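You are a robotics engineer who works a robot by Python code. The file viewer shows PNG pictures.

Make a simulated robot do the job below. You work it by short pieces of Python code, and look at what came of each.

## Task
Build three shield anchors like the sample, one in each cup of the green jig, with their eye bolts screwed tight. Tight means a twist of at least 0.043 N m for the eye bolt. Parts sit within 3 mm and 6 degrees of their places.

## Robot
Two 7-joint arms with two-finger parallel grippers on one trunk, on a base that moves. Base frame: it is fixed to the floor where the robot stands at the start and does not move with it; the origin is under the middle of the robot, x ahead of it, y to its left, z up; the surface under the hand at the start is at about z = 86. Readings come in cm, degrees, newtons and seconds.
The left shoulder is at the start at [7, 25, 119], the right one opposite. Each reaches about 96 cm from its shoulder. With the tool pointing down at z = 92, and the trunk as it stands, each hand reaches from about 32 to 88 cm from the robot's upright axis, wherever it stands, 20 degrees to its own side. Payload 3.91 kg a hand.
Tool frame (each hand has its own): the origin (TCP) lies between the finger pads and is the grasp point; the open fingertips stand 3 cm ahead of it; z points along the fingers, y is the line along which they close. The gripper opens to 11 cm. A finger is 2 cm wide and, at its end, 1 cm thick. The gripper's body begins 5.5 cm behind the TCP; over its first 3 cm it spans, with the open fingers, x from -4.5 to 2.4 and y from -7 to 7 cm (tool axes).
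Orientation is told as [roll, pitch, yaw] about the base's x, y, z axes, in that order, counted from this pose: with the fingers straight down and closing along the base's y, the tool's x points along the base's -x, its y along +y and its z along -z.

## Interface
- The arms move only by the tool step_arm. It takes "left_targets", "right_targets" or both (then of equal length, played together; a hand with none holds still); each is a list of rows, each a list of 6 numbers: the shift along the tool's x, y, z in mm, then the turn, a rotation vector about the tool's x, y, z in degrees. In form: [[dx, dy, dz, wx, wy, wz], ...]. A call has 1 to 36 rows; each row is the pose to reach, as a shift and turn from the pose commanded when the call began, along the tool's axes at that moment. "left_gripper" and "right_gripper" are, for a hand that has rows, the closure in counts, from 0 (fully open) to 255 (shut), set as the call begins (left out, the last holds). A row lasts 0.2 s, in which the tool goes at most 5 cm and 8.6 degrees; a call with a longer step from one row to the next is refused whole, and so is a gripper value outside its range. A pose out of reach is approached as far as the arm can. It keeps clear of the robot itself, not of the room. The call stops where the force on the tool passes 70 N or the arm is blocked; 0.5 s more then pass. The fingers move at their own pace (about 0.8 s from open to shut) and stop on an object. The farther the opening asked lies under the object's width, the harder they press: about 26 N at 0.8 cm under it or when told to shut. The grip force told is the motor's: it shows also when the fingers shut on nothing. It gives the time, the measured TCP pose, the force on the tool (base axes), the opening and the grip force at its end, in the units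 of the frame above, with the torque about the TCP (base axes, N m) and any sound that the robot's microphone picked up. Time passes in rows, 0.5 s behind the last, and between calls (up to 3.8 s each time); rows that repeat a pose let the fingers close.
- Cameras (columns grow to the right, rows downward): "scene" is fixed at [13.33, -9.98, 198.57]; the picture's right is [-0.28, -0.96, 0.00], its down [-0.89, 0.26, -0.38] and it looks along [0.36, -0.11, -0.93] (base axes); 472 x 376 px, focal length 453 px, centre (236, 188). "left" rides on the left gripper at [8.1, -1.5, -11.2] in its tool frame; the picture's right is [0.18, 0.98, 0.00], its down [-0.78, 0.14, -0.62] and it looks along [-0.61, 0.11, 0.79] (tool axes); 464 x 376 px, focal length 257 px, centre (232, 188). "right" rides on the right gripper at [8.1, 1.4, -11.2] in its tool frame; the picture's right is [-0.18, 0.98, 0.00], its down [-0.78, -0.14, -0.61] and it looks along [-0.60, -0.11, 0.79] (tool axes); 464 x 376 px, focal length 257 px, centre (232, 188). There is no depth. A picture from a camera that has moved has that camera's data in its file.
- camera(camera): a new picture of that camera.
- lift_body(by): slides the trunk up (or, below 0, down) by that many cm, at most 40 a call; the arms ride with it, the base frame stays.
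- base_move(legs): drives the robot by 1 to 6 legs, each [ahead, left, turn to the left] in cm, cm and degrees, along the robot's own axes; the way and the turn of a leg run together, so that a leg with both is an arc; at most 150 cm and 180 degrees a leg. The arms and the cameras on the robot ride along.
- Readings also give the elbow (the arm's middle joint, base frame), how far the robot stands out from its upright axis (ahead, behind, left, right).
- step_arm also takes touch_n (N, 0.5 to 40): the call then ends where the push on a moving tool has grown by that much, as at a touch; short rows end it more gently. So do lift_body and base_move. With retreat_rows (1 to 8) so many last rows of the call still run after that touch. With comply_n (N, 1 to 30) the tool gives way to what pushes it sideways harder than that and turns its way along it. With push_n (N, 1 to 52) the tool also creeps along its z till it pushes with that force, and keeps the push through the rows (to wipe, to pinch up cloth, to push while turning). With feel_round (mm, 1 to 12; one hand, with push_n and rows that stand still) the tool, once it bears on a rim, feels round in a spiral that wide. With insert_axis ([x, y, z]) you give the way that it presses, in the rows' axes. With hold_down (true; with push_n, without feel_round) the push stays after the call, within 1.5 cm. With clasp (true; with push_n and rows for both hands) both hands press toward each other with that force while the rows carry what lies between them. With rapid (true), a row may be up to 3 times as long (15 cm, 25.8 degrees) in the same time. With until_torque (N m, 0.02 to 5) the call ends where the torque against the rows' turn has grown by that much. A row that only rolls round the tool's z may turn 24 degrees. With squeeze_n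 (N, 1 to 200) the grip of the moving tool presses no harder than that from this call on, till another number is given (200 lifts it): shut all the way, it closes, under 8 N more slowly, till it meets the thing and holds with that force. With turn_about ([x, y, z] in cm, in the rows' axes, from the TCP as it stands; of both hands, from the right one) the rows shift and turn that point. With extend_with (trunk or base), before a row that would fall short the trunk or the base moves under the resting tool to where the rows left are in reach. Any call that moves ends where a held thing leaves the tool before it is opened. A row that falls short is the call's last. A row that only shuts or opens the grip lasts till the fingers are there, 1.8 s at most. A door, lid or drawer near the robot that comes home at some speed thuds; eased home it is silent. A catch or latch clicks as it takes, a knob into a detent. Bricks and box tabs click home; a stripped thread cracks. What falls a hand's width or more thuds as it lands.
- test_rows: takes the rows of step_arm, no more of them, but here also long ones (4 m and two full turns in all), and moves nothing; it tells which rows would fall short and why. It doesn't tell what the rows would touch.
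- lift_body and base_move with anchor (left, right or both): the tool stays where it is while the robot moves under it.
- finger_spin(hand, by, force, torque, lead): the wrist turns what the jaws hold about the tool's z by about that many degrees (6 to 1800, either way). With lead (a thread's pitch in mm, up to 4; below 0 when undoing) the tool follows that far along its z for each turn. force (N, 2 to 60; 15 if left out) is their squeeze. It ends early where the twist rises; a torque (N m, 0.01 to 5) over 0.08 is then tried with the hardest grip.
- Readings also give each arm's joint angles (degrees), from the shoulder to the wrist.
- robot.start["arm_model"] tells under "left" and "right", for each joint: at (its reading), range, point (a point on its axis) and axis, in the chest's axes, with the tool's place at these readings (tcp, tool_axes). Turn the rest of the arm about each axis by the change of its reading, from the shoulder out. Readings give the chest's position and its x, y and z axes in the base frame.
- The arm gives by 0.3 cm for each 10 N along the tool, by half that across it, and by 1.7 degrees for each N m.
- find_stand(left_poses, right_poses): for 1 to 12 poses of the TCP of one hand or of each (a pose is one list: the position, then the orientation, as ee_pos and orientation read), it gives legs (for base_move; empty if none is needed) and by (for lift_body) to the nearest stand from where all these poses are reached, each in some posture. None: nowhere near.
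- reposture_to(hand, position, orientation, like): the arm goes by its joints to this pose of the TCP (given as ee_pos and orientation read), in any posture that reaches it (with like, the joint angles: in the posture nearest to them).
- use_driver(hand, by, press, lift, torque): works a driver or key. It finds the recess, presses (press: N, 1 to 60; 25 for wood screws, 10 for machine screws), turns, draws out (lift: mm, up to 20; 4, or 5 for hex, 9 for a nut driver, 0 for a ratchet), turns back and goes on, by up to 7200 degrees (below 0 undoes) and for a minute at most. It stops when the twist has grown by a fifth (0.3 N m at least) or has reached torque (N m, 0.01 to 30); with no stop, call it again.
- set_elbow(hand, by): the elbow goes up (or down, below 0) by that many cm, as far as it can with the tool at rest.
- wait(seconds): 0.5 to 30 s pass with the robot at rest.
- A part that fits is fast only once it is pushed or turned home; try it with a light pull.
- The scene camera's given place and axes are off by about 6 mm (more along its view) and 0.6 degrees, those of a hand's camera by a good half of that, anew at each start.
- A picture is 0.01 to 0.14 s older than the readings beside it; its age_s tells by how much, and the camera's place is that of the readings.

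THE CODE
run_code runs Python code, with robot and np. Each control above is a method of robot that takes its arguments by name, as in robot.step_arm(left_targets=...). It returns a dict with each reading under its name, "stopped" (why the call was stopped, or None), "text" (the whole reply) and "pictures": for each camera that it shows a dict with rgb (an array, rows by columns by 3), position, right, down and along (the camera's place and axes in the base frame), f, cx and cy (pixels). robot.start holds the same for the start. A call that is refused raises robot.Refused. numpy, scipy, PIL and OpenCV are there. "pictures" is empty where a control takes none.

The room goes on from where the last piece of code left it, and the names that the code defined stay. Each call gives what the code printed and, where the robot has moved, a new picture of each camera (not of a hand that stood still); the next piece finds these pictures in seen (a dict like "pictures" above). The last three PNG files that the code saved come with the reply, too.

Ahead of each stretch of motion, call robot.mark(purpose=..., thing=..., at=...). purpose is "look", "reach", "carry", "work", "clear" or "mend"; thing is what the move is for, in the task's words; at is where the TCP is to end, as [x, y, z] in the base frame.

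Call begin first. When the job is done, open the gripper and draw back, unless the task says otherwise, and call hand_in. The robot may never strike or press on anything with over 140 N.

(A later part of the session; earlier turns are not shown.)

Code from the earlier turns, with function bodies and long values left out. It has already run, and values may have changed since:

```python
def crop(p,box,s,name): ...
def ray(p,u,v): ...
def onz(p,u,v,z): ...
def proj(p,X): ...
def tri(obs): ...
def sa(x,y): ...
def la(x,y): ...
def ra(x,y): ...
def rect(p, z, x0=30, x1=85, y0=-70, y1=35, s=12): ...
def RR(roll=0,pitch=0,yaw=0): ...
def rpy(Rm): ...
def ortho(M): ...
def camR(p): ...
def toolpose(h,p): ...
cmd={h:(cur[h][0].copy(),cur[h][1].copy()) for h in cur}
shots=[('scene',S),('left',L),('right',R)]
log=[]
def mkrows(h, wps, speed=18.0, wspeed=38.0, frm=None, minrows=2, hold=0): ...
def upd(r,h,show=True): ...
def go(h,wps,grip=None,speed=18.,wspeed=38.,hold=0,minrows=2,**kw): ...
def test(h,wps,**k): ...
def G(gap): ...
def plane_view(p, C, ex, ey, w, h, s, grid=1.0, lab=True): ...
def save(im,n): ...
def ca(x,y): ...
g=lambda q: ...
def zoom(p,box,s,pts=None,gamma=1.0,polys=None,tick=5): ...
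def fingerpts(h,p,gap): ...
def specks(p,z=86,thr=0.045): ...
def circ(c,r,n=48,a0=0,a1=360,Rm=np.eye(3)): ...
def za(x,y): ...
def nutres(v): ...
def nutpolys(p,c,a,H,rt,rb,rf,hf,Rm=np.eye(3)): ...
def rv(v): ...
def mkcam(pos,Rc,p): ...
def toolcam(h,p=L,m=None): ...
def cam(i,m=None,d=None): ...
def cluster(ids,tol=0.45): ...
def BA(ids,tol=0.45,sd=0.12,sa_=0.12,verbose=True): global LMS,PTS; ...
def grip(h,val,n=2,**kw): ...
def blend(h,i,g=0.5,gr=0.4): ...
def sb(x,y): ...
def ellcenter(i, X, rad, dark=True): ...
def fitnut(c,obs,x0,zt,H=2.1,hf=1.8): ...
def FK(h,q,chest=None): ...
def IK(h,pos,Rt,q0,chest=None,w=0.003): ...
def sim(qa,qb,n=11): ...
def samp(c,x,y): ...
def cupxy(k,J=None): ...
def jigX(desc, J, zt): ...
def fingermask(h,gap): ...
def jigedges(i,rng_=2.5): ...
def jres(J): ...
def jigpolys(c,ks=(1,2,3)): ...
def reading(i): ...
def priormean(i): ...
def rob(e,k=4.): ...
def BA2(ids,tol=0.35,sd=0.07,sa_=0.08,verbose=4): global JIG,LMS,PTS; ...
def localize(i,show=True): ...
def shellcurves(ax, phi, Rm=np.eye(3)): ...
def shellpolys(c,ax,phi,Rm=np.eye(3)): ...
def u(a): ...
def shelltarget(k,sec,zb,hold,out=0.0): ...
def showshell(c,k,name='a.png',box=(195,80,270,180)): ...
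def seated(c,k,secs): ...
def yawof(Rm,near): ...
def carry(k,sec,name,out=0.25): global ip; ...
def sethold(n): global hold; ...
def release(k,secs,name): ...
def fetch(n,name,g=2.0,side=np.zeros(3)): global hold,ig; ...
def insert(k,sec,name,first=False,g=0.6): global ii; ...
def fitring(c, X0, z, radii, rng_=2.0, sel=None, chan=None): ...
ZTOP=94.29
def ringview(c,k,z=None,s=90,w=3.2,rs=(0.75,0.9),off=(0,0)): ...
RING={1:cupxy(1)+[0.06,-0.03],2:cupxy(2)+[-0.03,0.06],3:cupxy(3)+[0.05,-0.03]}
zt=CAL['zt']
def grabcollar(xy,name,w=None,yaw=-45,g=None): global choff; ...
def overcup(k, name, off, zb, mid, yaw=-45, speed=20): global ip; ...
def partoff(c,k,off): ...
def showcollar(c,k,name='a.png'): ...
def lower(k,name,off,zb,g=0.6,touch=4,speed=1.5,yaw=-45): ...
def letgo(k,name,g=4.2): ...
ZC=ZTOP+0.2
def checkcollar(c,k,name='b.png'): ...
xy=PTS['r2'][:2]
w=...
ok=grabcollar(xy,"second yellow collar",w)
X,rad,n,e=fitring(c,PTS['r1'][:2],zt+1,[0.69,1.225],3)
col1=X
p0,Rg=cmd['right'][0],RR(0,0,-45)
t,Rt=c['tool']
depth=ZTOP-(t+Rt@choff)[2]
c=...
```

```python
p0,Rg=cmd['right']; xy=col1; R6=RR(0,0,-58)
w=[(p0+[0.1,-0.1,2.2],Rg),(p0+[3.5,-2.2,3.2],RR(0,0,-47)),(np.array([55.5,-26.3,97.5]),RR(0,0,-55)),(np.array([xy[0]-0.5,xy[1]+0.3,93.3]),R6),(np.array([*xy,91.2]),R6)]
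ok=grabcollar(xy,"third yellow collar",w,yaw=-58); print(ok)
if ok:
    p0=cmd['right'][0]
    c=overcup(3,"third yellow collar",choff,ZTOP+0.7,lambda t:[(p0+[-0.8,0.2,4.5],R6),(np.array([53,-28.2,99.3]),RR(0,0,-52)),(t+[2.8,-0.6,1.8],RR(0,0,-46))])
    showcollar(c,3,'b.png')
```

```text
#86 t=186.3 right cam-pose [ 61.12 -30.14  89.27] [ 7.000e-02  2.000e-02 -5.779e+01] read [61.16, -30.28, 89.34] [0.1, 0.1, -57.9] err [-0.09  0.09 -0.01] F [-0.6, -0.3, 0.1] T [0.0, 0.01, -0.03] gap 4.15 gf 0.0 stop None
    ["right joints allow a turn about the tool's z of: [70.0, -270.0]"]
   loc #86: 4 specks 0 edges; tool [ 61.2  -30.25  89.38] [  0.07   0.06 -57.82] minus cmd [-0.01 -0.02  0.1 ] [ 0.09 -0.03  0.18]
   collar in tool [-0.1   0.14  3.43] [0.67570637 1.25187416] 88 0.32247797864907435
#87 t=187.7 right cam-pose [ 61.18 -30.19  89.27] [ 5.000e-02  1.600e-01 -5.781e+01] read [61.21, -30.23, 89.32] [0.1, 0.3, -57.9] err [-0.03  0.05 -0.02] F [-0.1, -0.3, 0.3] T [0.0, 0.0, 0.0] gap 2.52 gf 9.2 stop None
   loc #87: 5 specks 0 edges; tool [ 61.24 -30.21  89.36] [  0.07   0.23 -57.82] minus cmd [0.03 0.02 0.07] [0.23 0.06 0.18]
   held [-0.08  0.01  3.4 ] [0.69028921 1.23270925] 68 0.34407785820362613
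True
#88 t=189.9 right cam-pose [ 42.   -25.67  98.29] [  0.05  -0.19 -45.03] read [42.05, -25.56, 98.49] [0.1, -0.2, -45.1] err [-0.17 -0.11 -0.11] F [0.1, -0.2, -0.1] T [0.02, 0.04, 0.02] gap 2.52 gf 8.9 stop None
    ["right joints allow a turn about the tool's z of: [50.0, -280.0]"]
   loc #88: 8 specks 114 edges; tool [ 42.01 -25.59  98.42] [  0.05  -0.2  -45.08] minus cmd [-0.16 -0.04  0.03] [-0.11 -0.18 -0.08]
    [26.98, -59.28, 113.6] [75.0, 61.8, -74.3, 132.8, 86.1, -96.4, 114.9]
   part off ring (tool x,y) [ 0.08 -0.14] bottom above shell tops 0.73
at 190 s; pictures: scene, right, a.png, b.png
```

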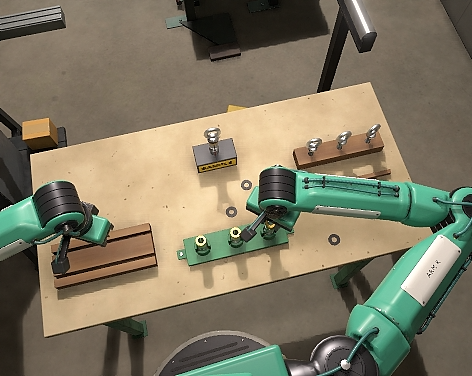

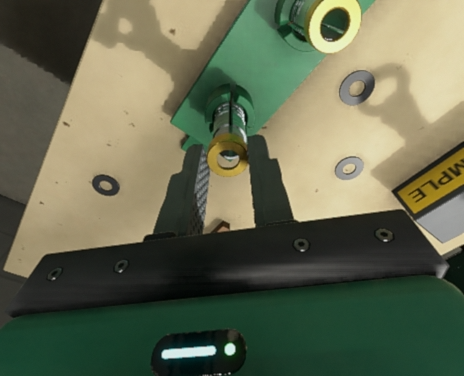

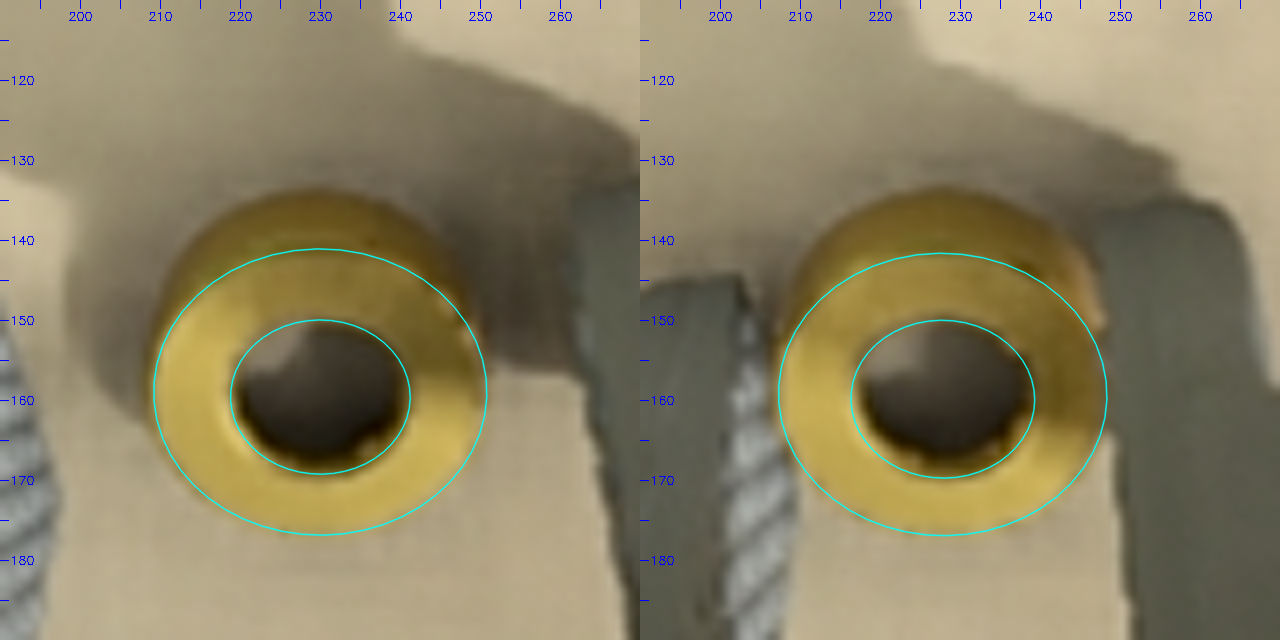

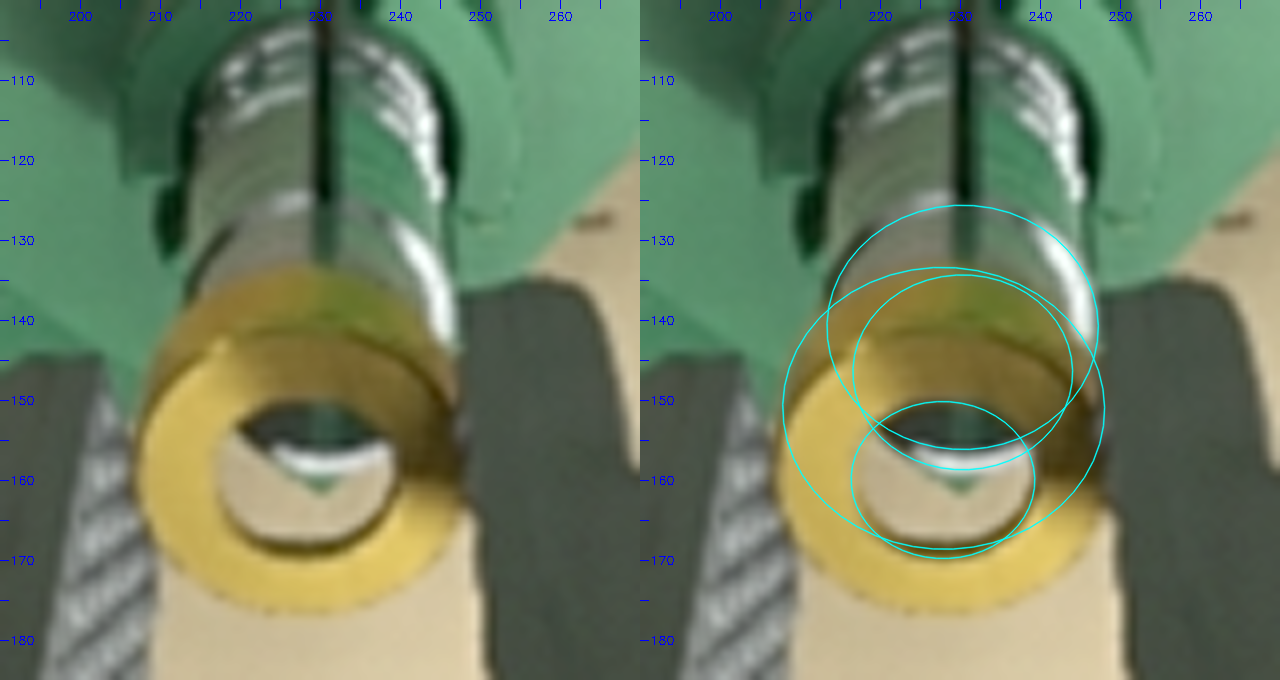

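```python
c=lower(3,"third yellow collar",choff,ZTOP-1.0,g=0.7); showcollar(c,3)
t,Rt=c['tool']; depth=ZTOP-(t+Rt@choff)[2]
if depth>0.68:
    c=letgo(3,"third yellow collar"); checkcollar(c,3)
W={}
for n,X0,ks in(('w1',[50.7,-18.3],(21,23,45,88)),('w2',[56.86,-24.3],(11,13,21,88)),('w3',[36.2,-41.6],(17,37,39,88))):
    out=[]
    for k in ks:
        try:
            X,rad,nn,e=fitring(cam(k),X0,zt+0.2,[0.66,1.47],3.5); out.append(X); print(n,k,np.round(X,2),np.round(rad,2),nn,round(e,2))
        except Exception as ex: print(n,k,ex)
    W[n]=np.median(out,0)
save(np.hstack([zoom(cam(13),(312,85,377,150),10),zoom(cam(6),(48,50,113,115),10)]),'c.png')
```

```text
#89 t=192.1 right cam-pose [ 42.14 -25.68  96.84] [  0.05  -0.14 -45.14] read [42.07, -25.59, 96.97] [0.0, -0.1, -45.2] err [-0.03 -0.12  0.15] F [-0.5, 0.4, -0.2] T [0.0, -0.01, -0.02] gap 2.52 gf 9.3 stop stopped in row 8 (right hand): the force on the tool changed by as much as was asked; the commanded pose now lies on the row's line, as far along as the tool got
    ["right joints allow a turn about the tool's z of: [60.0, -280.0]", "stopped in row 8 (right hand): the force on the tool changed by as much as was asked; the commanded pose now lies on the row's line, as far along as the tool got"]
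   loc #89: 6 specks 112 edges; tool [ 42.13 -25.62  96.89] [ 1.000e-02 -1.200e-01 -4.515e+01] minus cmd [-0.01  0.05  0.05] [-0.01  0.05 -0.  ]
   part off ring (tool x,y) [-0.03 -0.07] bottom above shell tops -0.8
#90 t=192.6 right cam-pose [ 42.14 -25.69  96.85] [ 3.000e-02 -8.000e-02 -4.514e+01] read [42.07, -25.61, 96.98] [-0.1, 0.0, -45.2] err [-0.03 -0.13 -0.04] F [-1.0, -0.6, 0.8] T [-0.01, -0.03, 0.0] gap 4.21 gf 0.0 stop None
   loc #90: 9 specks 116 edges; tool [ 42.14 -25.64  96.89] [ -0.06  -0.06 -45.15] minus cmd [-0.03 -0.08  0.  ] [-0.08  0.   -0.15]
   collar off cup axis [ 0.01 -0.1 ] [0.702 1.227] 90 0.16
w1 21 [ 50.66 -18.29] [0.63 1.52] 90 0.12
w1 23 [ 50.66 -18.28] [0.63 1.52] 90 0.19
w1 45 [ 50.69 -18.24] [0.65 1.5 ] 87 0.1
w1 88 [ 50.66 -18.27] [0.62 1.52] 90 0.12
w2 11 [ 56.86 -24.28] [0.64 1.52] 90 0.15
w2 13 [ 56.88 -24.26] [0.64 1.54] 90 0.19
w2 21 [ 56.82 -24.26] [0.62 1.54] 90 0.14
w2 88 [ 56.83 -24.25] [0.62 1.55] 90 0.14
w3 17 [ 35.98 -41.31] [0.66 1.48] 90 0.09
w3 37 [ 35.96 -41.3 ] [0.64 1.52] 90 0.16
w3 39 [ 35.96 -41.3 ] [0.64 1.52] 90 0.16
w3 88 [ 35.98 -41.29] [0.65 1.51] 90 0.15
at 193 s; pictures: scene, right, a.png, b.png, c.png
```

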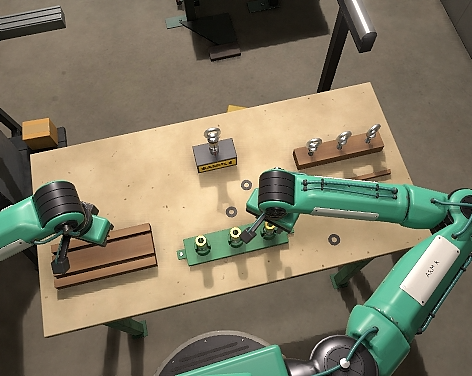

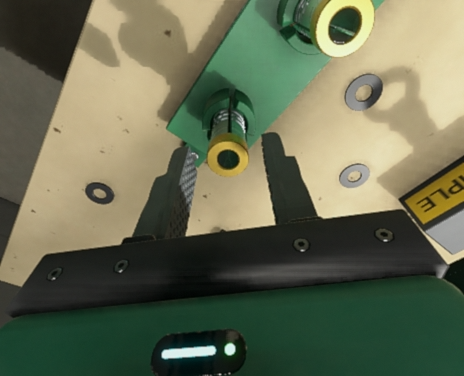

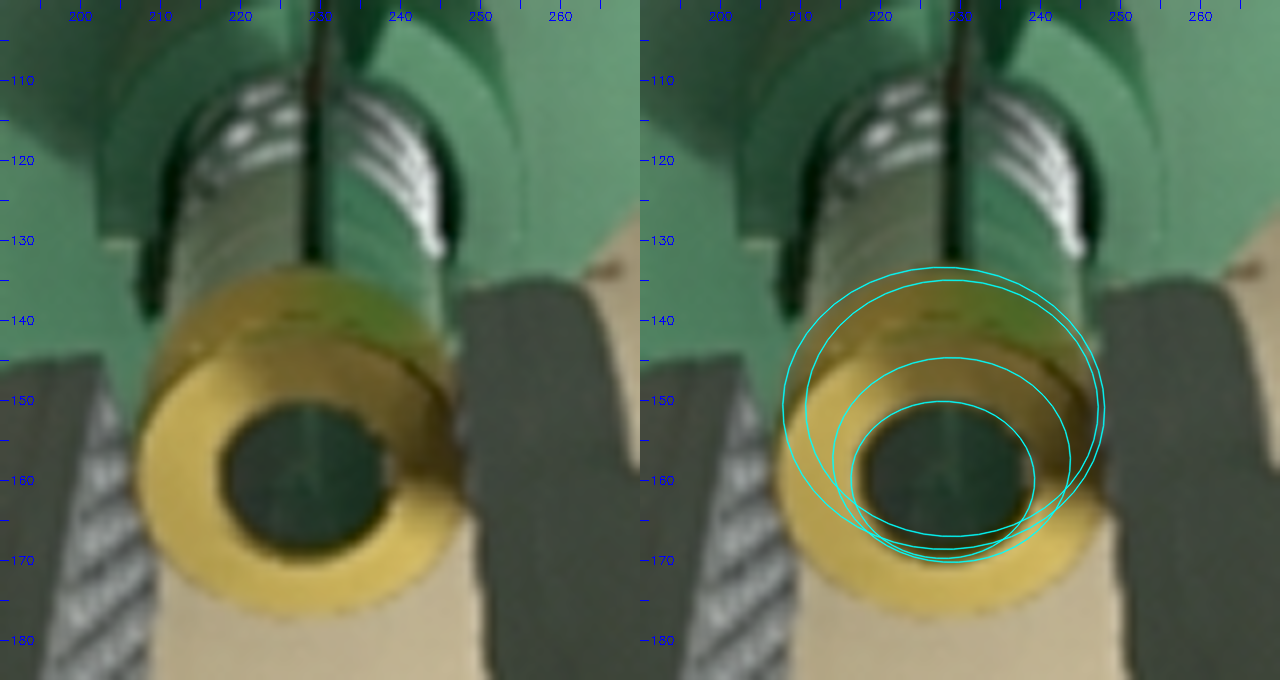

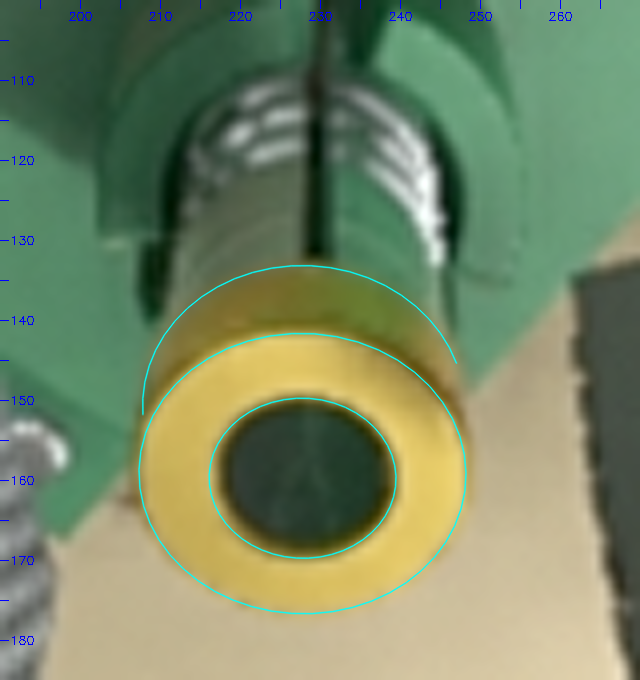

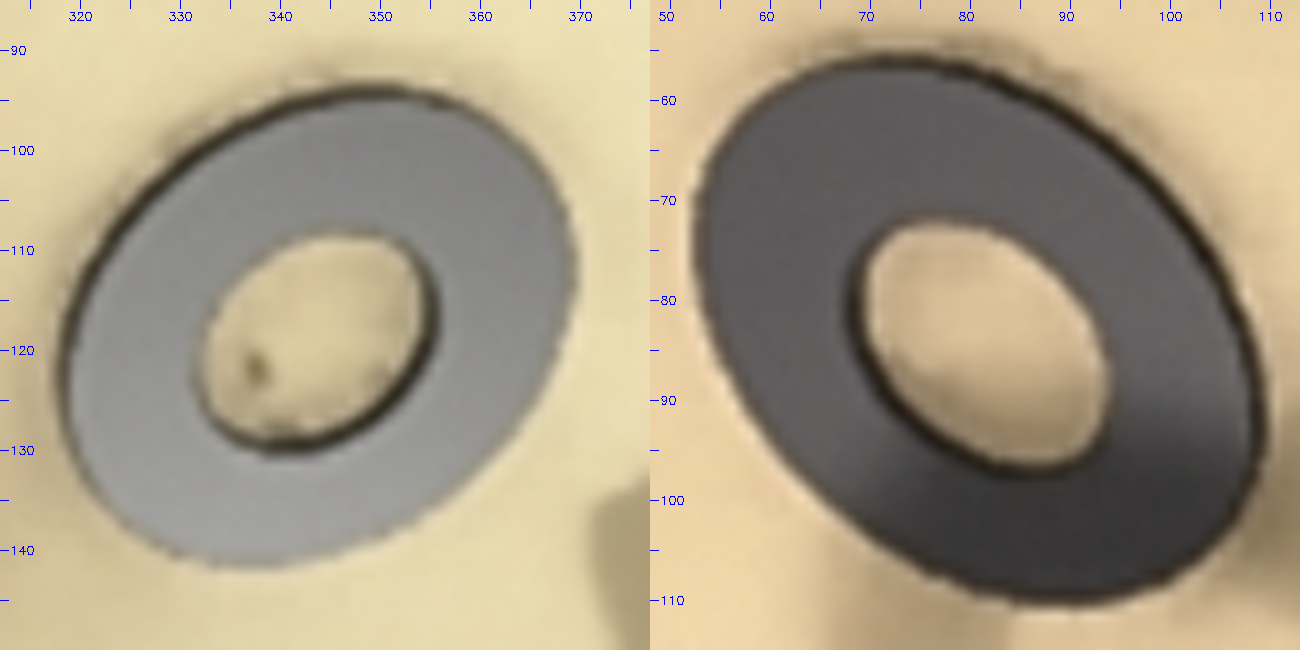

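```python
def reachwasher(xy,name,w,yaw=-45):
    global iw
    Rg=RR(0,0,yaw); pre=np.array([*xy,zt+3.75]); tgt=np.array([*xy,zt+2.85])
    tt=test('right',w+[(tgt,Rg)],speed=20)
    if not tt.startswith('every'): print(tt); return False
    robot.mark(purpose="reach",thing=name,at=[round(xy[0],1),round(xy[1],1),89.0])
    r=go('right',w+[(pre,Rg)],speed=20); i=len(shots)-1; c=localize(i); blend('right',i,0.5,0.4)
    X,rad,n,e=fitring(c,xy,zt+0.2,[0.65,1.5],3); print('   washer',np.round(X,2),n,round(e,2)); tgt[:2]=X
    if r['stopped'] or np.linalg.norm(X-xy)>0.35: return False
    r=go('right',[(tgt,Rg)],speed=1.2,touch_n=3); iw=len(shots)-1; c=localize(iw)
    if r['stopped']: cmd['right']=(np.array([tgt[0],tgt[1],c['tool'][0][2]]),Rg)
    print('   tcp above table',round(c['tool'][0][2]-zt,2))
    save(zoom(c,(180,105,280,185),9,gamma=.8,polys=[proj(c,circ([*X,zt+.2],q)) for q in rad]),'a.png')
    return bool(r['stopped'])
p0,Rg=cmd['right']; xy=W['w2']
w=[(p0+[0.1,0,2.0],Rg),(p0+[3.2,0.3,2.9],Rg),(np.array([52,-24.7,97]),Rg),(np.array([xy[0]-0.3,xy[1],92.3]),Rg)]
ok=reachwasher(xy,"first washer",w); print(ok)
```

```text
#91 t=194.6 right cam-pose [ 57.13 -24.15  89.53] [-8.000e-02 -3.000e-02 -4.514e+01] read [57.0, -24.18, 89.59] [0.0, 0.1, -45.1] err [ 0.29  0.11 -0.18] F [0.7, 0.3, -0.3] T [-0.05, -0.02, 0.0] gap 4.21 gf 0.0 stop None
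    ["right joints allow a turn about the tool's z of: [70.0, -270.0]"]
   loc #91: 6 specks 11 edges; tool [ 57.06 -24.16  89.64] [-7.000e-02 -1.000e-02 -4.512e+01] minus cmd [ 0.22  0.11 -0.06] [-0.06  0.05 -0.12]
   washer [ 56.87 -24.24] 90 0.15
#92 t=196.6 right cam-pose [ 56.96 -24.21  88.86] [ 1.000e-02 -1.000e-02 -4.513e+01] read [56.95, -24.27, 89.06] [0.0, 0.0, -45.2] err [0.09 0.03 0.06] F [0.5, -0.9, 0.6] T [0.01, -0.01, 0.0] gap 4.21 gf 0.2 stop stopped in row 6 (right hand): the force on the tool changed by as much as was asked; the commanded pose now lies on the row's line, as far along as the tool got
    ["right joints allow a turn about the tool's z of: [70.0, -270.0]", "stopped in row 6 (right hand): the force on the tool changed by as much as was asked; the commanded pose now lies on the row's line, as far along as the tool got"]
   loc #92: 5 specks 6 edges; tool [ 56.93 -24.21  89.  ] [-1.000e-02 -3.000e-02 -4.516e+01] minus cmd [-0.03 -0.    0.13] [-0.03  0.   -0.03]
   tcp above table 3.04
True
at 197 s; pictures: scene, right, a.png
```

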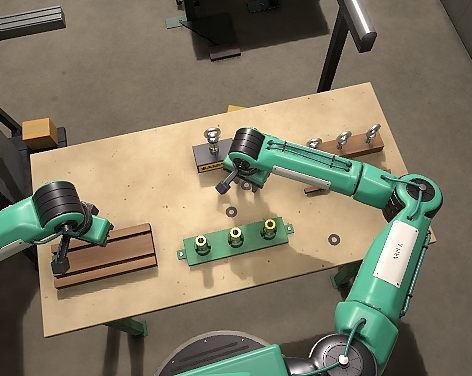

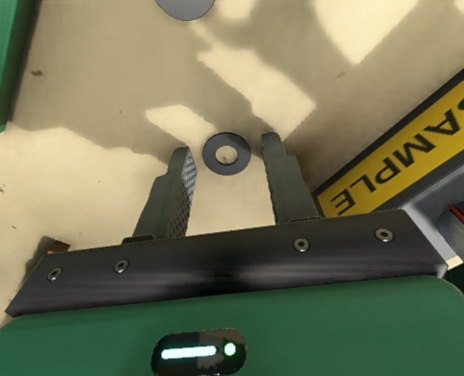

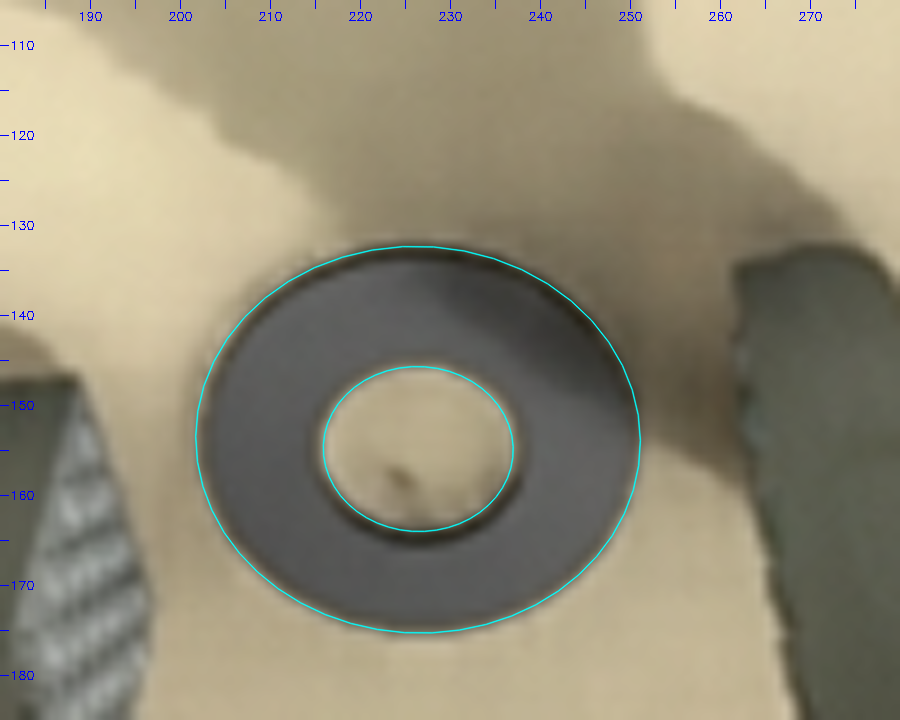

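```python
def fitheld(i,z,radii,sel=None):
    # ring centre in the tool frame, on the plane tool z
    h,p=shots[i]; c=toolcam(h,p); F=np.diag([1.,-1,-1])
    c2=dict(c); c2['position']=F@c['position']
    for k in('right','down','along'): c2[k]=F@c[k]
    X,rad,n,e=fitring(c2,[0,0],-z,radii,3.0,sel); return np.array([X[0],-X[1]]),rad,n,e
def gripwasher():
    global woff
    r=robot.step_arm(right_targets=[[0,0,0.2,0,0,0]]*2,right_gripper=255,squeeze_n=10); upd(r,'right'); i=len(shots)-1; c=localize(i); blend('right',i,0.5,0.3)
    if r['right_finger_gap']>3.3 or r['right_finger_gap']<2.7: return False
    z=c['tool'][0][2]-zt; z=0.5*z+0.5*3.04
    X,rad,n,e=fitheld(i,z-0.1,[0.63,1.52],lambda ri,a:ri==0 or abs((a+90)%180-90)<55); woff=np.r_[X,z]; print('   washer in hand',np.round(woff,2),np.round(rad,2),n,round(e,2)); return True
def showwasher(c,k,name='a.png'):
    i=len(shots)-1; X,rad,n,e=fitheld(i,woff[2]-0.1,[0.63,1.52],lambda ri,a:ri==0 or abs((a+90)%180-90)<55); print('   washer in hand now',np.round(X,2),np.round(rad,2),n,round(e,2))
    b=partoff(c,k,woff); box=(190,100,270,185)
    save(np.hstack([zoom(c,box,8,gamma=.8),zoom(c,box,8,gamma=.8,polys=[proj(c,circ([*RING[k],ZC],q)) for q in(.69,1.225)]+[proj(c,circ(b+[0,0,.1],q)) for q in(.63,1.52)])]),name)
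ok=gripwasher(); print(ok)
if ok:
    p0,Rg=cmd['right'][0],RR(0,0,-45)
    c=overcup(2,"first washer",woff,ZC+0.9,lambda t:[(p0+[-0.3,0.15,3.5],Rg),(np.array([51,-21.3,98.8]),Rg),(t+[2.4,-1.2,1.4],Rg)],speed=16)
    showwasher(c,2)
```

```text
#93 t=197.9 right cam-pose [ 56.94 -24.28  88.89] [ -0.13   0.18 -45.08] read [56.88, -24.14, 88.93] [0.0, 0.2, -45.2] err [ 0.07 -0.04 -0.11] F [0.1, 0.5, 0.3] T [0.02, -0.01, 0.01] gap 2.89 gf 10.1 stop None
   loc #93: 5 specks 9 edges; tool [ 56.87 -24.26  88.99] [ -0.09   0.16 -45.16] minus cmd [ 0.   -0.01 -0.  ] [ 0.05  0.18 -0.16]
   washer in hand [-0.14  0.    3.04] [0.65 1.53] 72 0.13
True
#94 t=200.1 right cam-pose [ 42.53 -17.11  98.28] [  0.06  -0.07 -45.18] read [42.49, -17.03, 98.28] [0.1, 0.0, -45.2] err [-0.   -0.07 -0.15] F [-0.3, -1.1, 0.6] T [0.02, 0.02, 0.01] gap 2.88 gf 10.1 stop None
    ["right joints allow a turn about the tool's z of: [40.0, -300.0]"]
   loc #94: 9 specks 136 edges; tool [ 42.38 -16.99  98.34] [ 1.00e-02 -0.00e+00 -4.51e+01] minus cmd [-0.15  0.05 -0.09] [ 0.   -0.01 -0.1 ]
    [34.85, -52.86, 111.16] [73.5, 46.7, -73.9, 130.6, 83.7, -100.2, 126.9]
   washer in hand now [-0.14  0.01] [0.65 1.54] 70 0.2
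   part off ring (tool x,y) [ 0.15 -0.07] bottom above shell tops 1.01
at 200 s; pictures: scene, right, a.png
```

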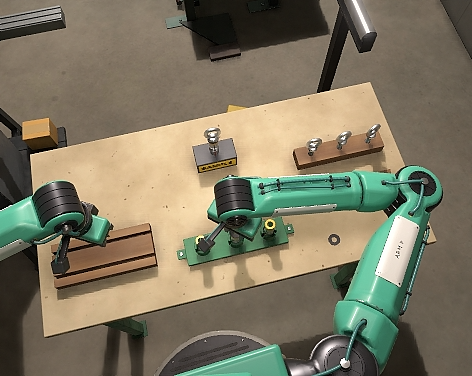

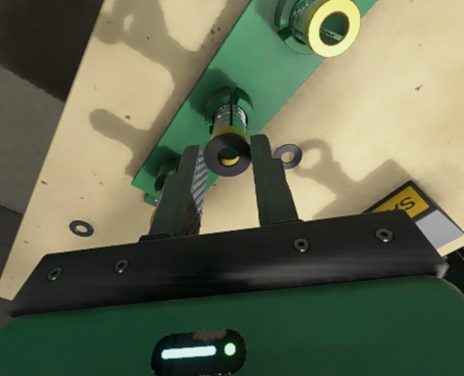

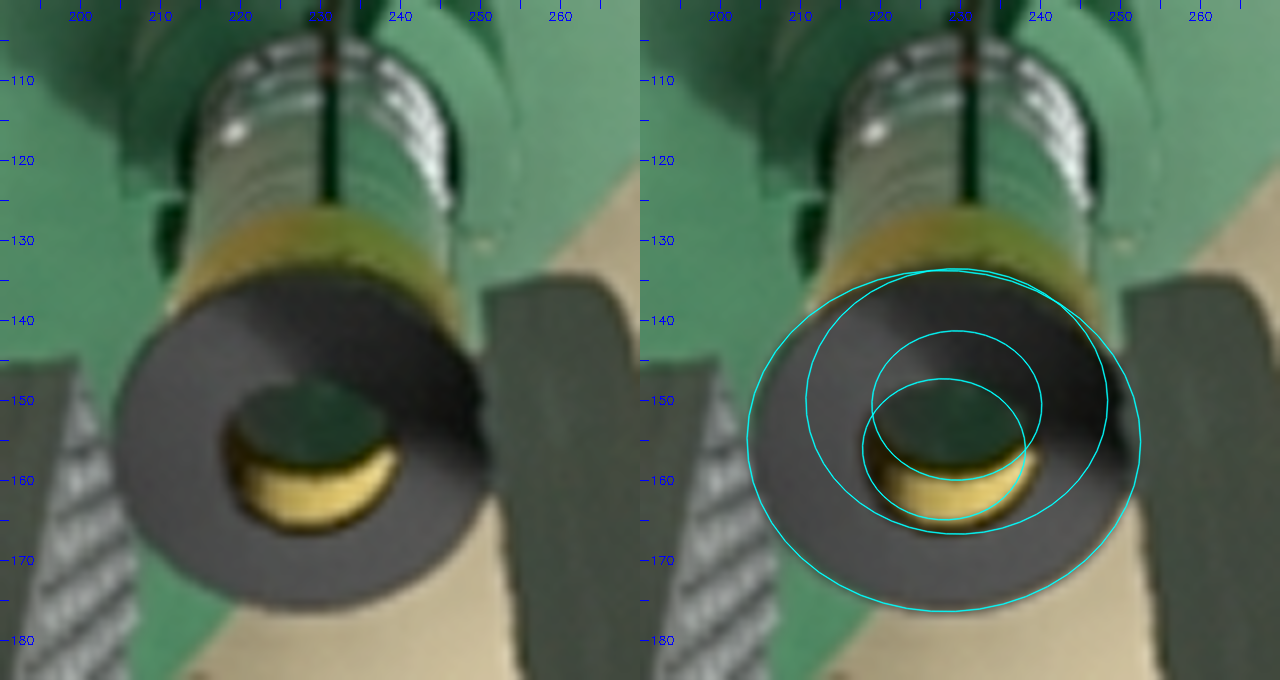

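```python
c=lower(2,"first washer",woff,ZC+0.02,g=0.8,touch=3,speed=1.2); showwasher(c,2)
```

```text
#95 t=201.7 right cam-pose [ 42.61 -17.04  97.6 ] [-1.000e-02 -5.000e-02 -4.515e+01] read [42.62, -17.09, 97.59] [0.0, -0.1, -45.2] err [ 0.08 -0.    0.05] F [-0.2, 0.5, 0.0] T [-0.02, 0.02, 0.01] gap 2.88 gf 10.0 stop None
    ["right joints allow a turn about the tool's z of: [50.0, -290.0]"]
   loc #95: 10 specks 145 edges; tool [ 42.54 -17.07  97.61] [-4.000e-02 -6.000e-02 -4.512e+01] minus cmd [ 0.01 -0.03  0.06] [-0.07 -0.02 -0.12]
   washer in hand now [-0.18  0.  ] [0.69 1.53] 70 0.37
   part off ring (tool x,y) [-0.03 -0.02] bottom above shell tops 0.28
at 202 s; pictures: scene, right, a.png
```

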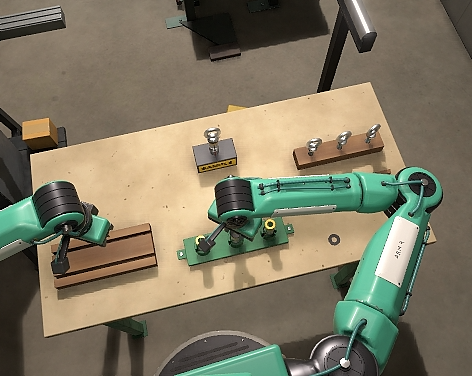

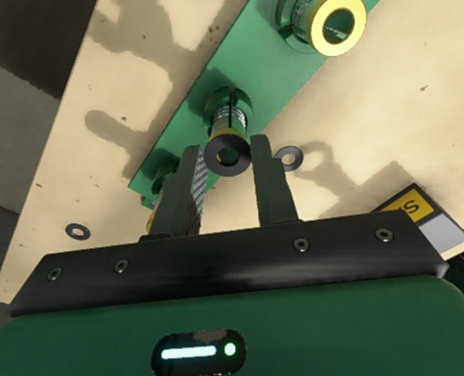

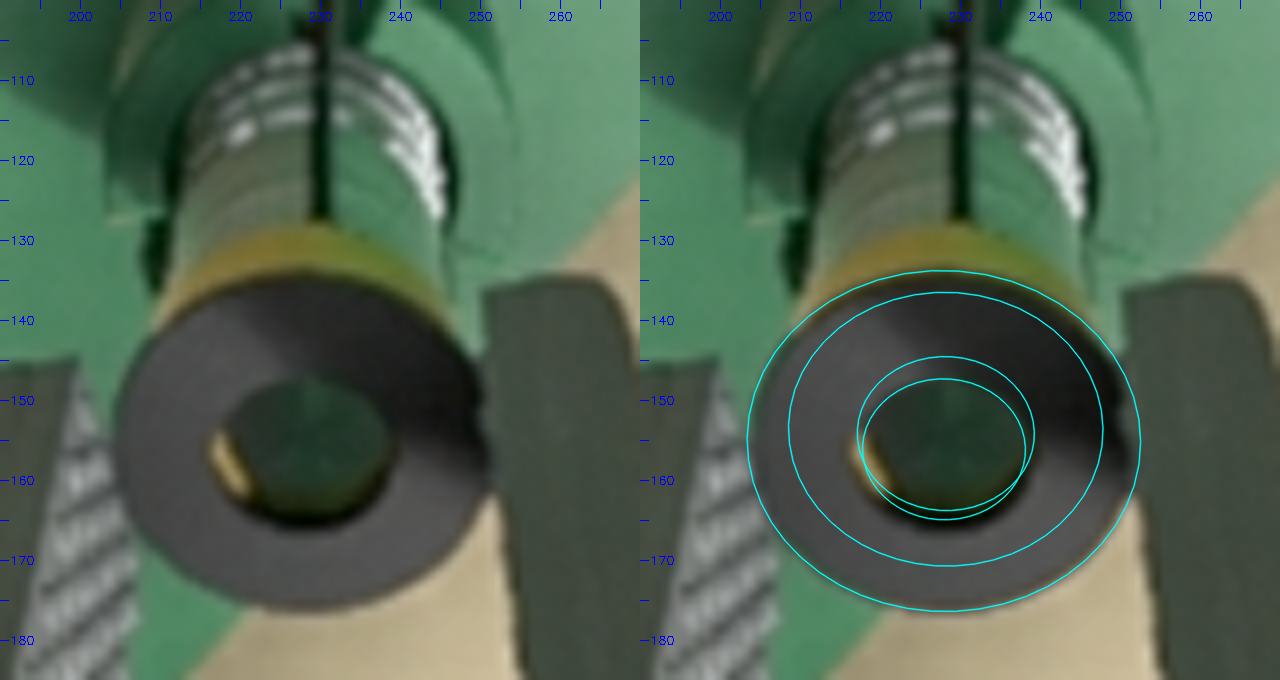

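```python
WASH={}
def checkwasher(c,k,name='b.png'):
    X,rad,n,e=fitring(c,RING[k],ZC+0.1,[1.52],2.5); print('   washer off collar',np.round(X-RING[k],2),np.round(rad,3),n,round(e,2)); WASH[k]=X
    save(zoom(c,(190,100,270,185),8,gamma=.8,polys=[proj(c,circ([*X,ZC+.1],1.52)),proj(c,circ([*RING[k],ZC],.69)),proj(c,circ([*RING[k],ZC-1],1.27,24,*(rpy(c['tool'][1])[2]+np.array([100,260]))))]),name)
c=letgo(2,"first washer"); checkwasher(c,2)
p0,Rg=cmd['right']; xy=W['w1']
w=[(p0+[0.1,0,1.5],Rg),(p0+[3.5,-0.5,1.9],Rg),(np.array([xy[0]-0.7,xy[1]+0.1,96]),Rg),(np.array([xy[0],xy[1],92.3]),Rg)]
ok=reachwasher(xy,"second washer",w); print(ok)
```

```text
#96 t=202.2 right cam-pose [ 42.59 -17.12  97.45] [-0.000e+00  3.000e-02 -4.458e+01] read [42.57, -17.14, 97.52] [0.0, 0.1, -44.6] err [ 0.05 -0.08 -0.1 ] F [0.3, 1.4, -0.1] T [-0.04, -0.01, 0.01] gap 4.15 gf 0.0 stop None
   loc #96: 10 specks 138 edges; tool [ 42.55 -17.08  97.51] [ -0.06   0.08 -44.58] minus cmd [ 0.02 -0.04 -0.04] [0.01 0.1  0.42]
   washer off collar [ 0.   -0.07] [1.529] 45 0.17
#97 t=204.0 right cam-pose [ 50.7  -18.34  89.8 ] [ -0.07  -0.26 -45.12] read [50.75, -18.34, 89.86] [-0.1, -0.2, -45.2] err [ 0.05 -0.06  0.09] F [0.2, -0.9, -0.2] T [-0.02, -0.01, -0.01] gap 4.15 gf 0.0 stop None
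    ["right joints allow a turn about the tool's z of: [60.0, -280.0]"]
   loc #97: 3 specks 135 edges; tool [ 50.74 -18.25  89.94] [ -0.08  -0.24 -45.11] minus cmd [0.08 0.03 0.23] [-0.22 -0.11 -0.11]
   washer [ 50.66 -18.22] 90 0.16
#98 t=206.1 right cam-pose [ 50.78 -18.26  88.91] [  0.08  -0.23 -45.02] read [50.68, -18.25, 88.97] [0.0, -0.2, -45.1] err [ 0.12 -0.03  0.11] F [0.1, -0.2, 0.0] T [-0.02, -0.01, 0.01] gap 4.15 gf 0.1 stop stopped in row 7 (right hand): the force on the tool changed by as much as was asked; the commanded pose now lies on the row's line, as far along as the tool got
    ["right joints allow a turn about the tool's z of: [60.0, -280.0]", "stopped in row 7 (right hand): the force on the tool changed by as much as was asked; the commanded pose now lies on the row's line, as far along as the tool got"]
   loc #98: 3 specks 128 edges; tool [ 50.74 -18.26  88.99] [-2.000e-02 -2.700e-01 -4.508e+01] minus cmd [-0.04 -0.01  0.08] [-0.09  0.04 -0.06]
   tcp above table 3.04
True
at 206 s; pictures: scene, right, b.png, a.png
```

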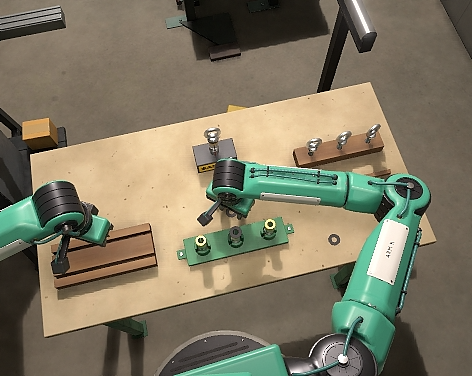

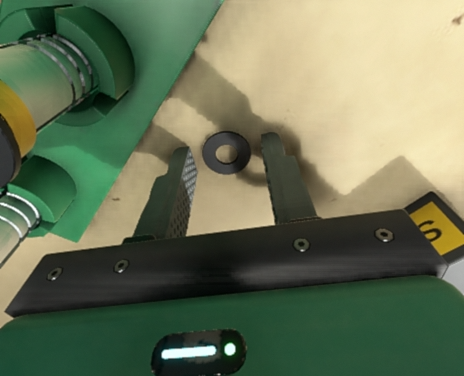

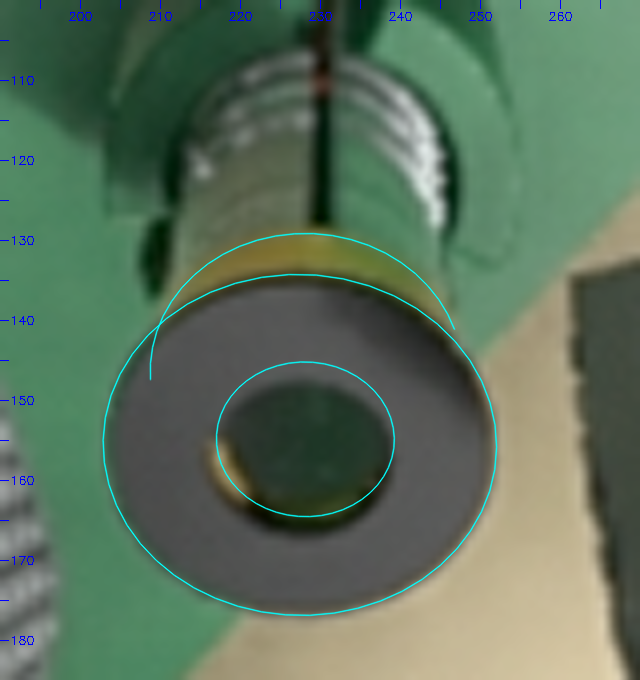

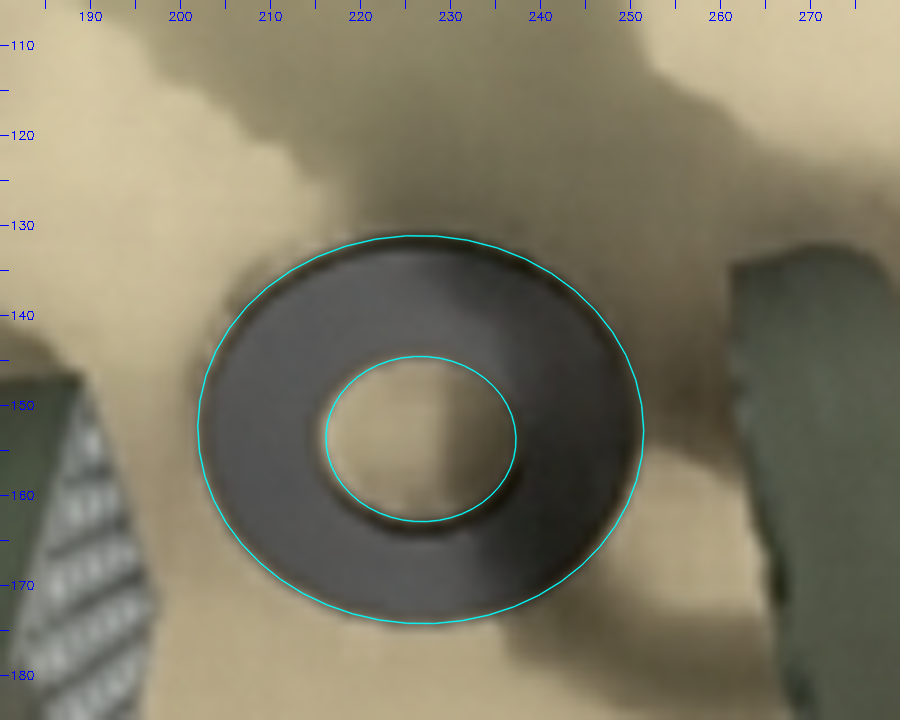

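```python
ok=gripwasher(); print(ok)
if ok:
    p0,Rg=cmd['right'][0],RR(0,0,-45)
    c=overcup(1,"second washer",woff,ZC+0.9,lambda t:[(p0+[0,0.2,5],Rg),(np.array([49.3,-15.6,98.9]),Rg),(t+[1.8,-2,1.3],Rg)],speed=16)
    showwasher(c,1)
```

```text
#99 t=207.5 right cam-pose [ 50.72 -18.19  89.  ] [  0.34   0.14 -45.17] read [50.71, -18.23, 89.05] [0.3, 0.2, -45.2] err [0.06 0.03 0.01] F [0.6, 0.9, -0.9] T [-0.02, 0.0, 0.01] gap 2.88 gf 8.3 stop None
   loc #99: 1 specks 126 edges; tool [ 50.68 -18.24  89.03] [  0.27   0.14 -45.14] minus cmd [ 0.02 -0.01  0.04] [ 0.29 -0.1  -0.14]
   washer in hand [-0.05 -0.01  3.06] [0.65 1.53] 72 0.13
True
#100 t=210.0 right cam-pose [43.11 -8.77 98.28] [  0.25   0.11 -45.05] read [43.18, -8.77, 98.36] [0.3, 0.2, -45.2] err [ 0.08 -0.13 -0.17] F [-0.4, 1.0, -0.3] T [0.01, 0.02, -0.02] gap 2.88 gf 7.9 stop None
    ["right joints allow a turn about the tool's z of: [40.0, -300.0]"]
   loc #100: 19 specks 167 edges; tool [43.13 -8.76 98.31] [  0.22   0.15 -45.09] minus cmd [ 0.1  -0.12 -0.14] [ 0.26 -0.05 -0.09]
    [40.45, -45.19, 111.98] [78.0, 33.5, -79.2, 125.1, 83.7, -98.7, 135.3]
   washer in hand now [-0.06 -0.  ] [0.65 1.53] 69 0.14
   part off ring (tool x,y) [-0.15 -0.  ] bottom above shell tops 0.96
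at 210 s; pictures: scene, right, a.png
```

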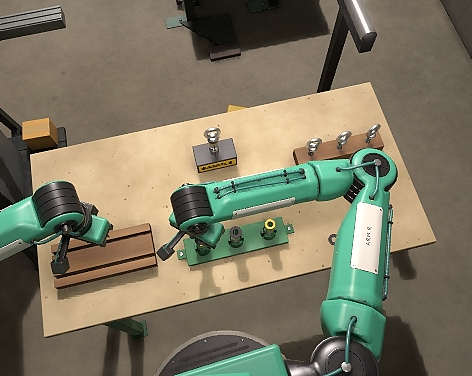

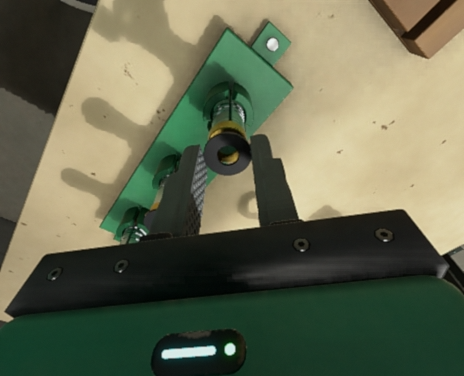

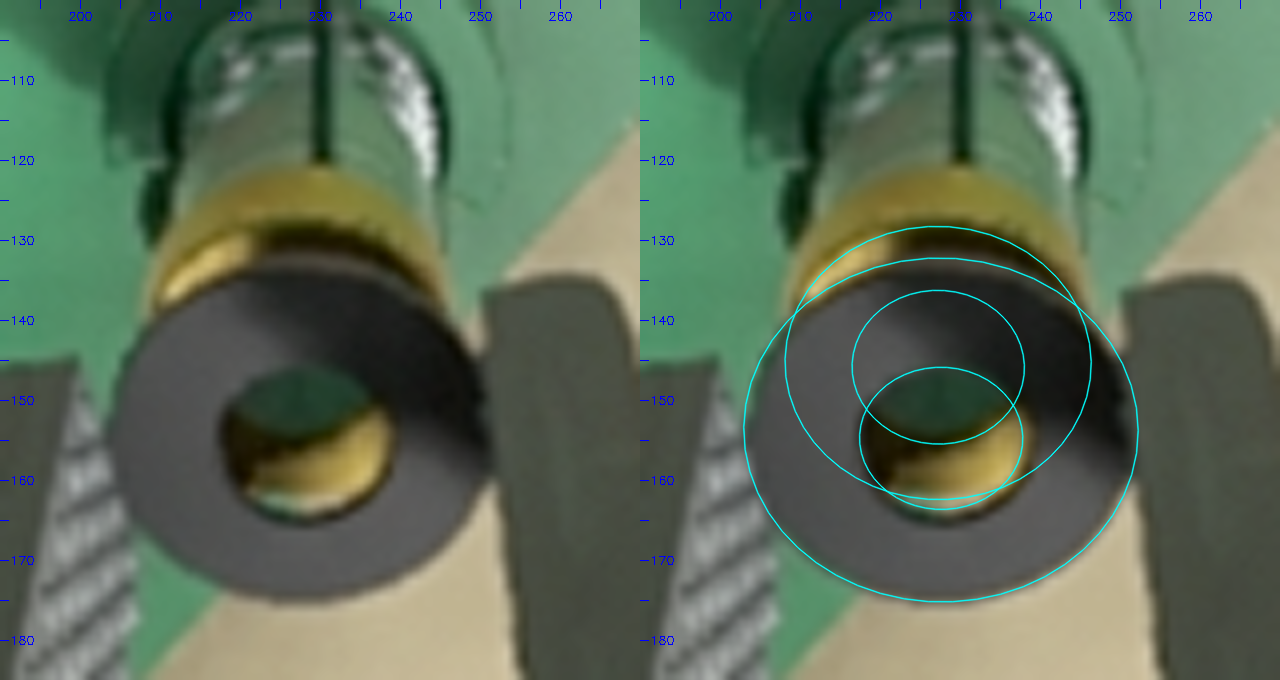

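```python
woff[0]-=0.02
c=lower(1,"second washer",woff,ZC+0.02,g=0.85,touch=3,speed=1.2); showwasher(c,1)
t,Rt=c['tool']; b=t+Rt@woff
if np.linalg.norm(b[:2]-RING[1])<0.09 and b[2]<ZC+0.2:
    c=letgo(1,"second washer"); checkwasher(c,1)
```

```text
#101 t=211.5 right cam-pose [42.99 -8.61 97.48] [  0.34   0.09 -45.13] read [43.01, -8.6, 97.56] [0.3, 0.1, -45.2] err [-0.02  0.01 -0.09] F [-0.8, 0.1, -0.3] T [0.01, 0.0, 0.0] gap 2.88 gf 7.8 stop None
    ["right joints allow a turn about the tool's z of: [40.0, -300.0]"]
   loc #101: 15 specks 133 edges; tool [42.94 -8.57 97.55] [  0.26   0.1  -45.09] minus cmd [-0.07  0.06 -0.02] [ 0.25 -0.11 -0.09]
   washer in hand now [-0.1 -0. ] [0.7  1.53] 69 0.25
   part off ring (tool x,y) [0.09 0.01] bottom above shell tops 0.2
at 212 s; pictures: scene, right, a.png
```

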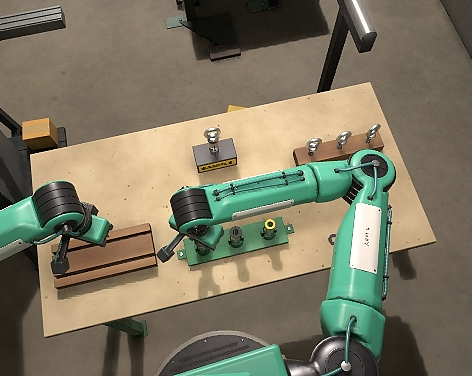

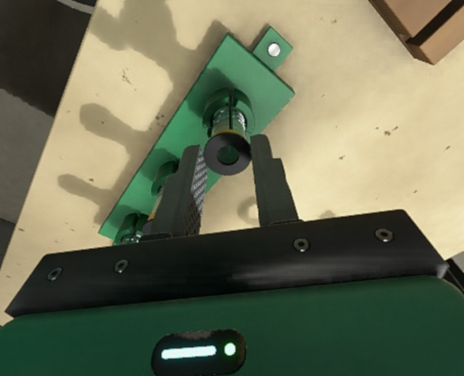

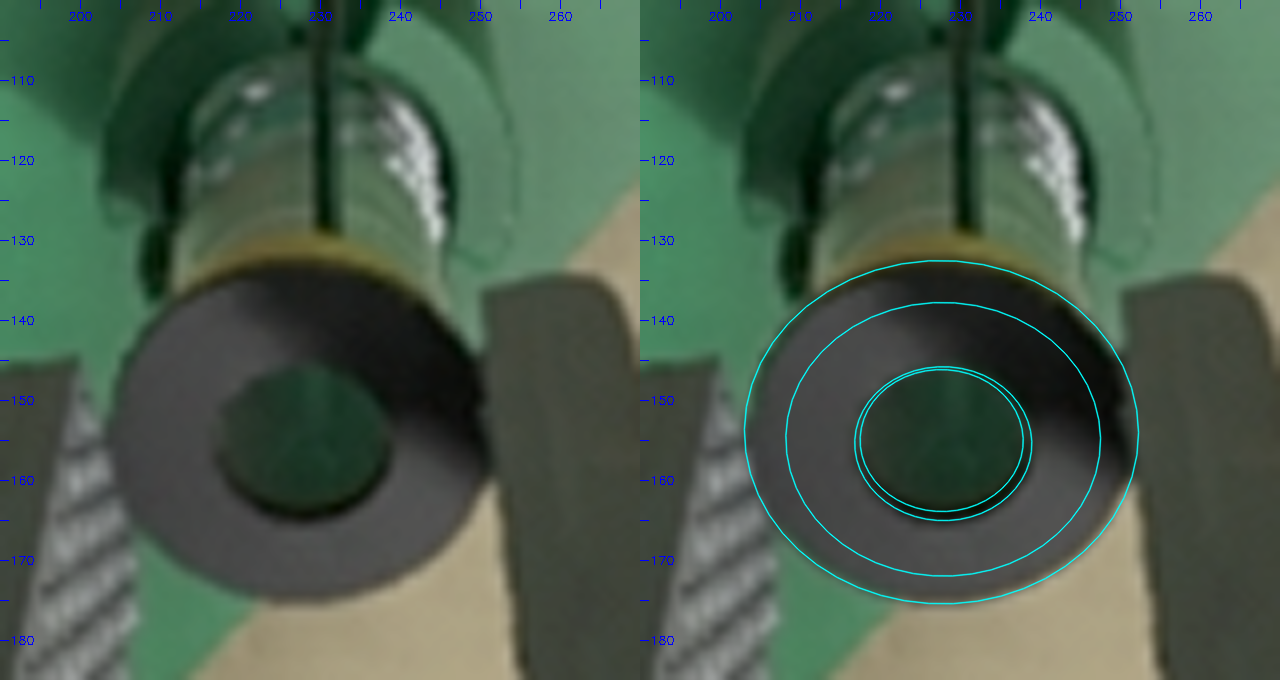

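```python
c=letgo(1,"second washer"); checkwasher(c,1)
p0,Rg=cmd['right']; xy=W['w3']
w=[(p0+[0,-0.1,1.7],Rg),(p0+[-0.8,-3.5,2.8],Rg),(np.array([38.5,-30,100.3]),Rg),(np.array([36.3,-39.5,97]),Rg),(np.array([xy[0],xy[1],92.3]),Rg)]
ok=reachwasher(xy,"third washer",w); print(ok, log[-1]['right_elbow'],log[-1]['right_joint angles'])
```

```text
#102 t=212.1 right cam-pose [43.06 -8.51 97.57] [ -0.25  -0.17 -45.13] read [43.08, -8.65, 97.58] [-0.2, -0.1, -45.3] err [ 0.06  0.11 -0.  ] F [-0.3, 0.6, 0.0] T [-0.02, -0.01, 0.04] gap 4.14 gf 0.0 stop None
   loc #102: 18 specks 135 edges; tool [43.01 -8.56 97.59] [ -0.28  -0.11 -45.09] minus cmd [-0.    0.07  0.02] [-0.27  0.12 -0.09]
   washer off collar [-0.03 -0.  ] [1.523] 45 0.24
#103 t=215.2 right cam-pose [ 36.08 -41.45  89.59] [ 5.000e-02 -1.000e-02 -4.511e+01] read [35.99, -41.48, 89.52] [0.1, 0.1, -45.0] err [ 0.11 -0.15 -0.11] F [0.4, 0.0, -0.8] T [0.01, -0.02, 0.01] gap 4.14 gf 0.1 stop None
    ["right joints allow a turn about the tool's z of: [80.0, -260.0]"]
   loc #103: 8 specks 0 edges; tool [ 36.07 -41.5   89.54] [  0.07   0.05 -45.07] minus cmd [ 0.1  -0.2  -0.16] [ 0.08 -0.01 -0.07]
   washer [ 35.93 -41.31] 90 0.14
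#104 t=216.9 right cam-pose [ 35.97 -41.27  88.84] [  0.06  -0.09 -44.98] read [35.98, -41.39, 88.95] [0.0, 0.0, -45.0] err [0.04 0.05 0.04] F [0.0, 0.0, 0.5] T [-0.03, 0.0, 0.01] gap 4.18 gf 0.0 stop stopped in row 6 (right hand): the force on the tool changed by as much as was asked; the commanded pose now lies on the row's line, as far along as the tool got
    ["right joints allow a turn about the tool's z of: [80.0, -260.0]", "stopped in row 6 (right hand): the force on the tool changed by as much as was asked; the commanded pose now lies on the row's line, as far along as the tool got"]
   loc #104: 8 specks 0 edges; tool [ 36.   -41.4   88.93] [ 3.000e-02 -5.000e-02 -4.504e+01] minus cmd [ 0.03 -0.13  0.09] [ 0.01  0.05 -0.06]
   tcp above table 2.97
True [8.82, -65.05, 117.98] [60.3, 90.0, -80.1, 132.9, 76.1, -75.5, 89.7]
at 217 s; pictures: scene, right, b.png, a.png
```

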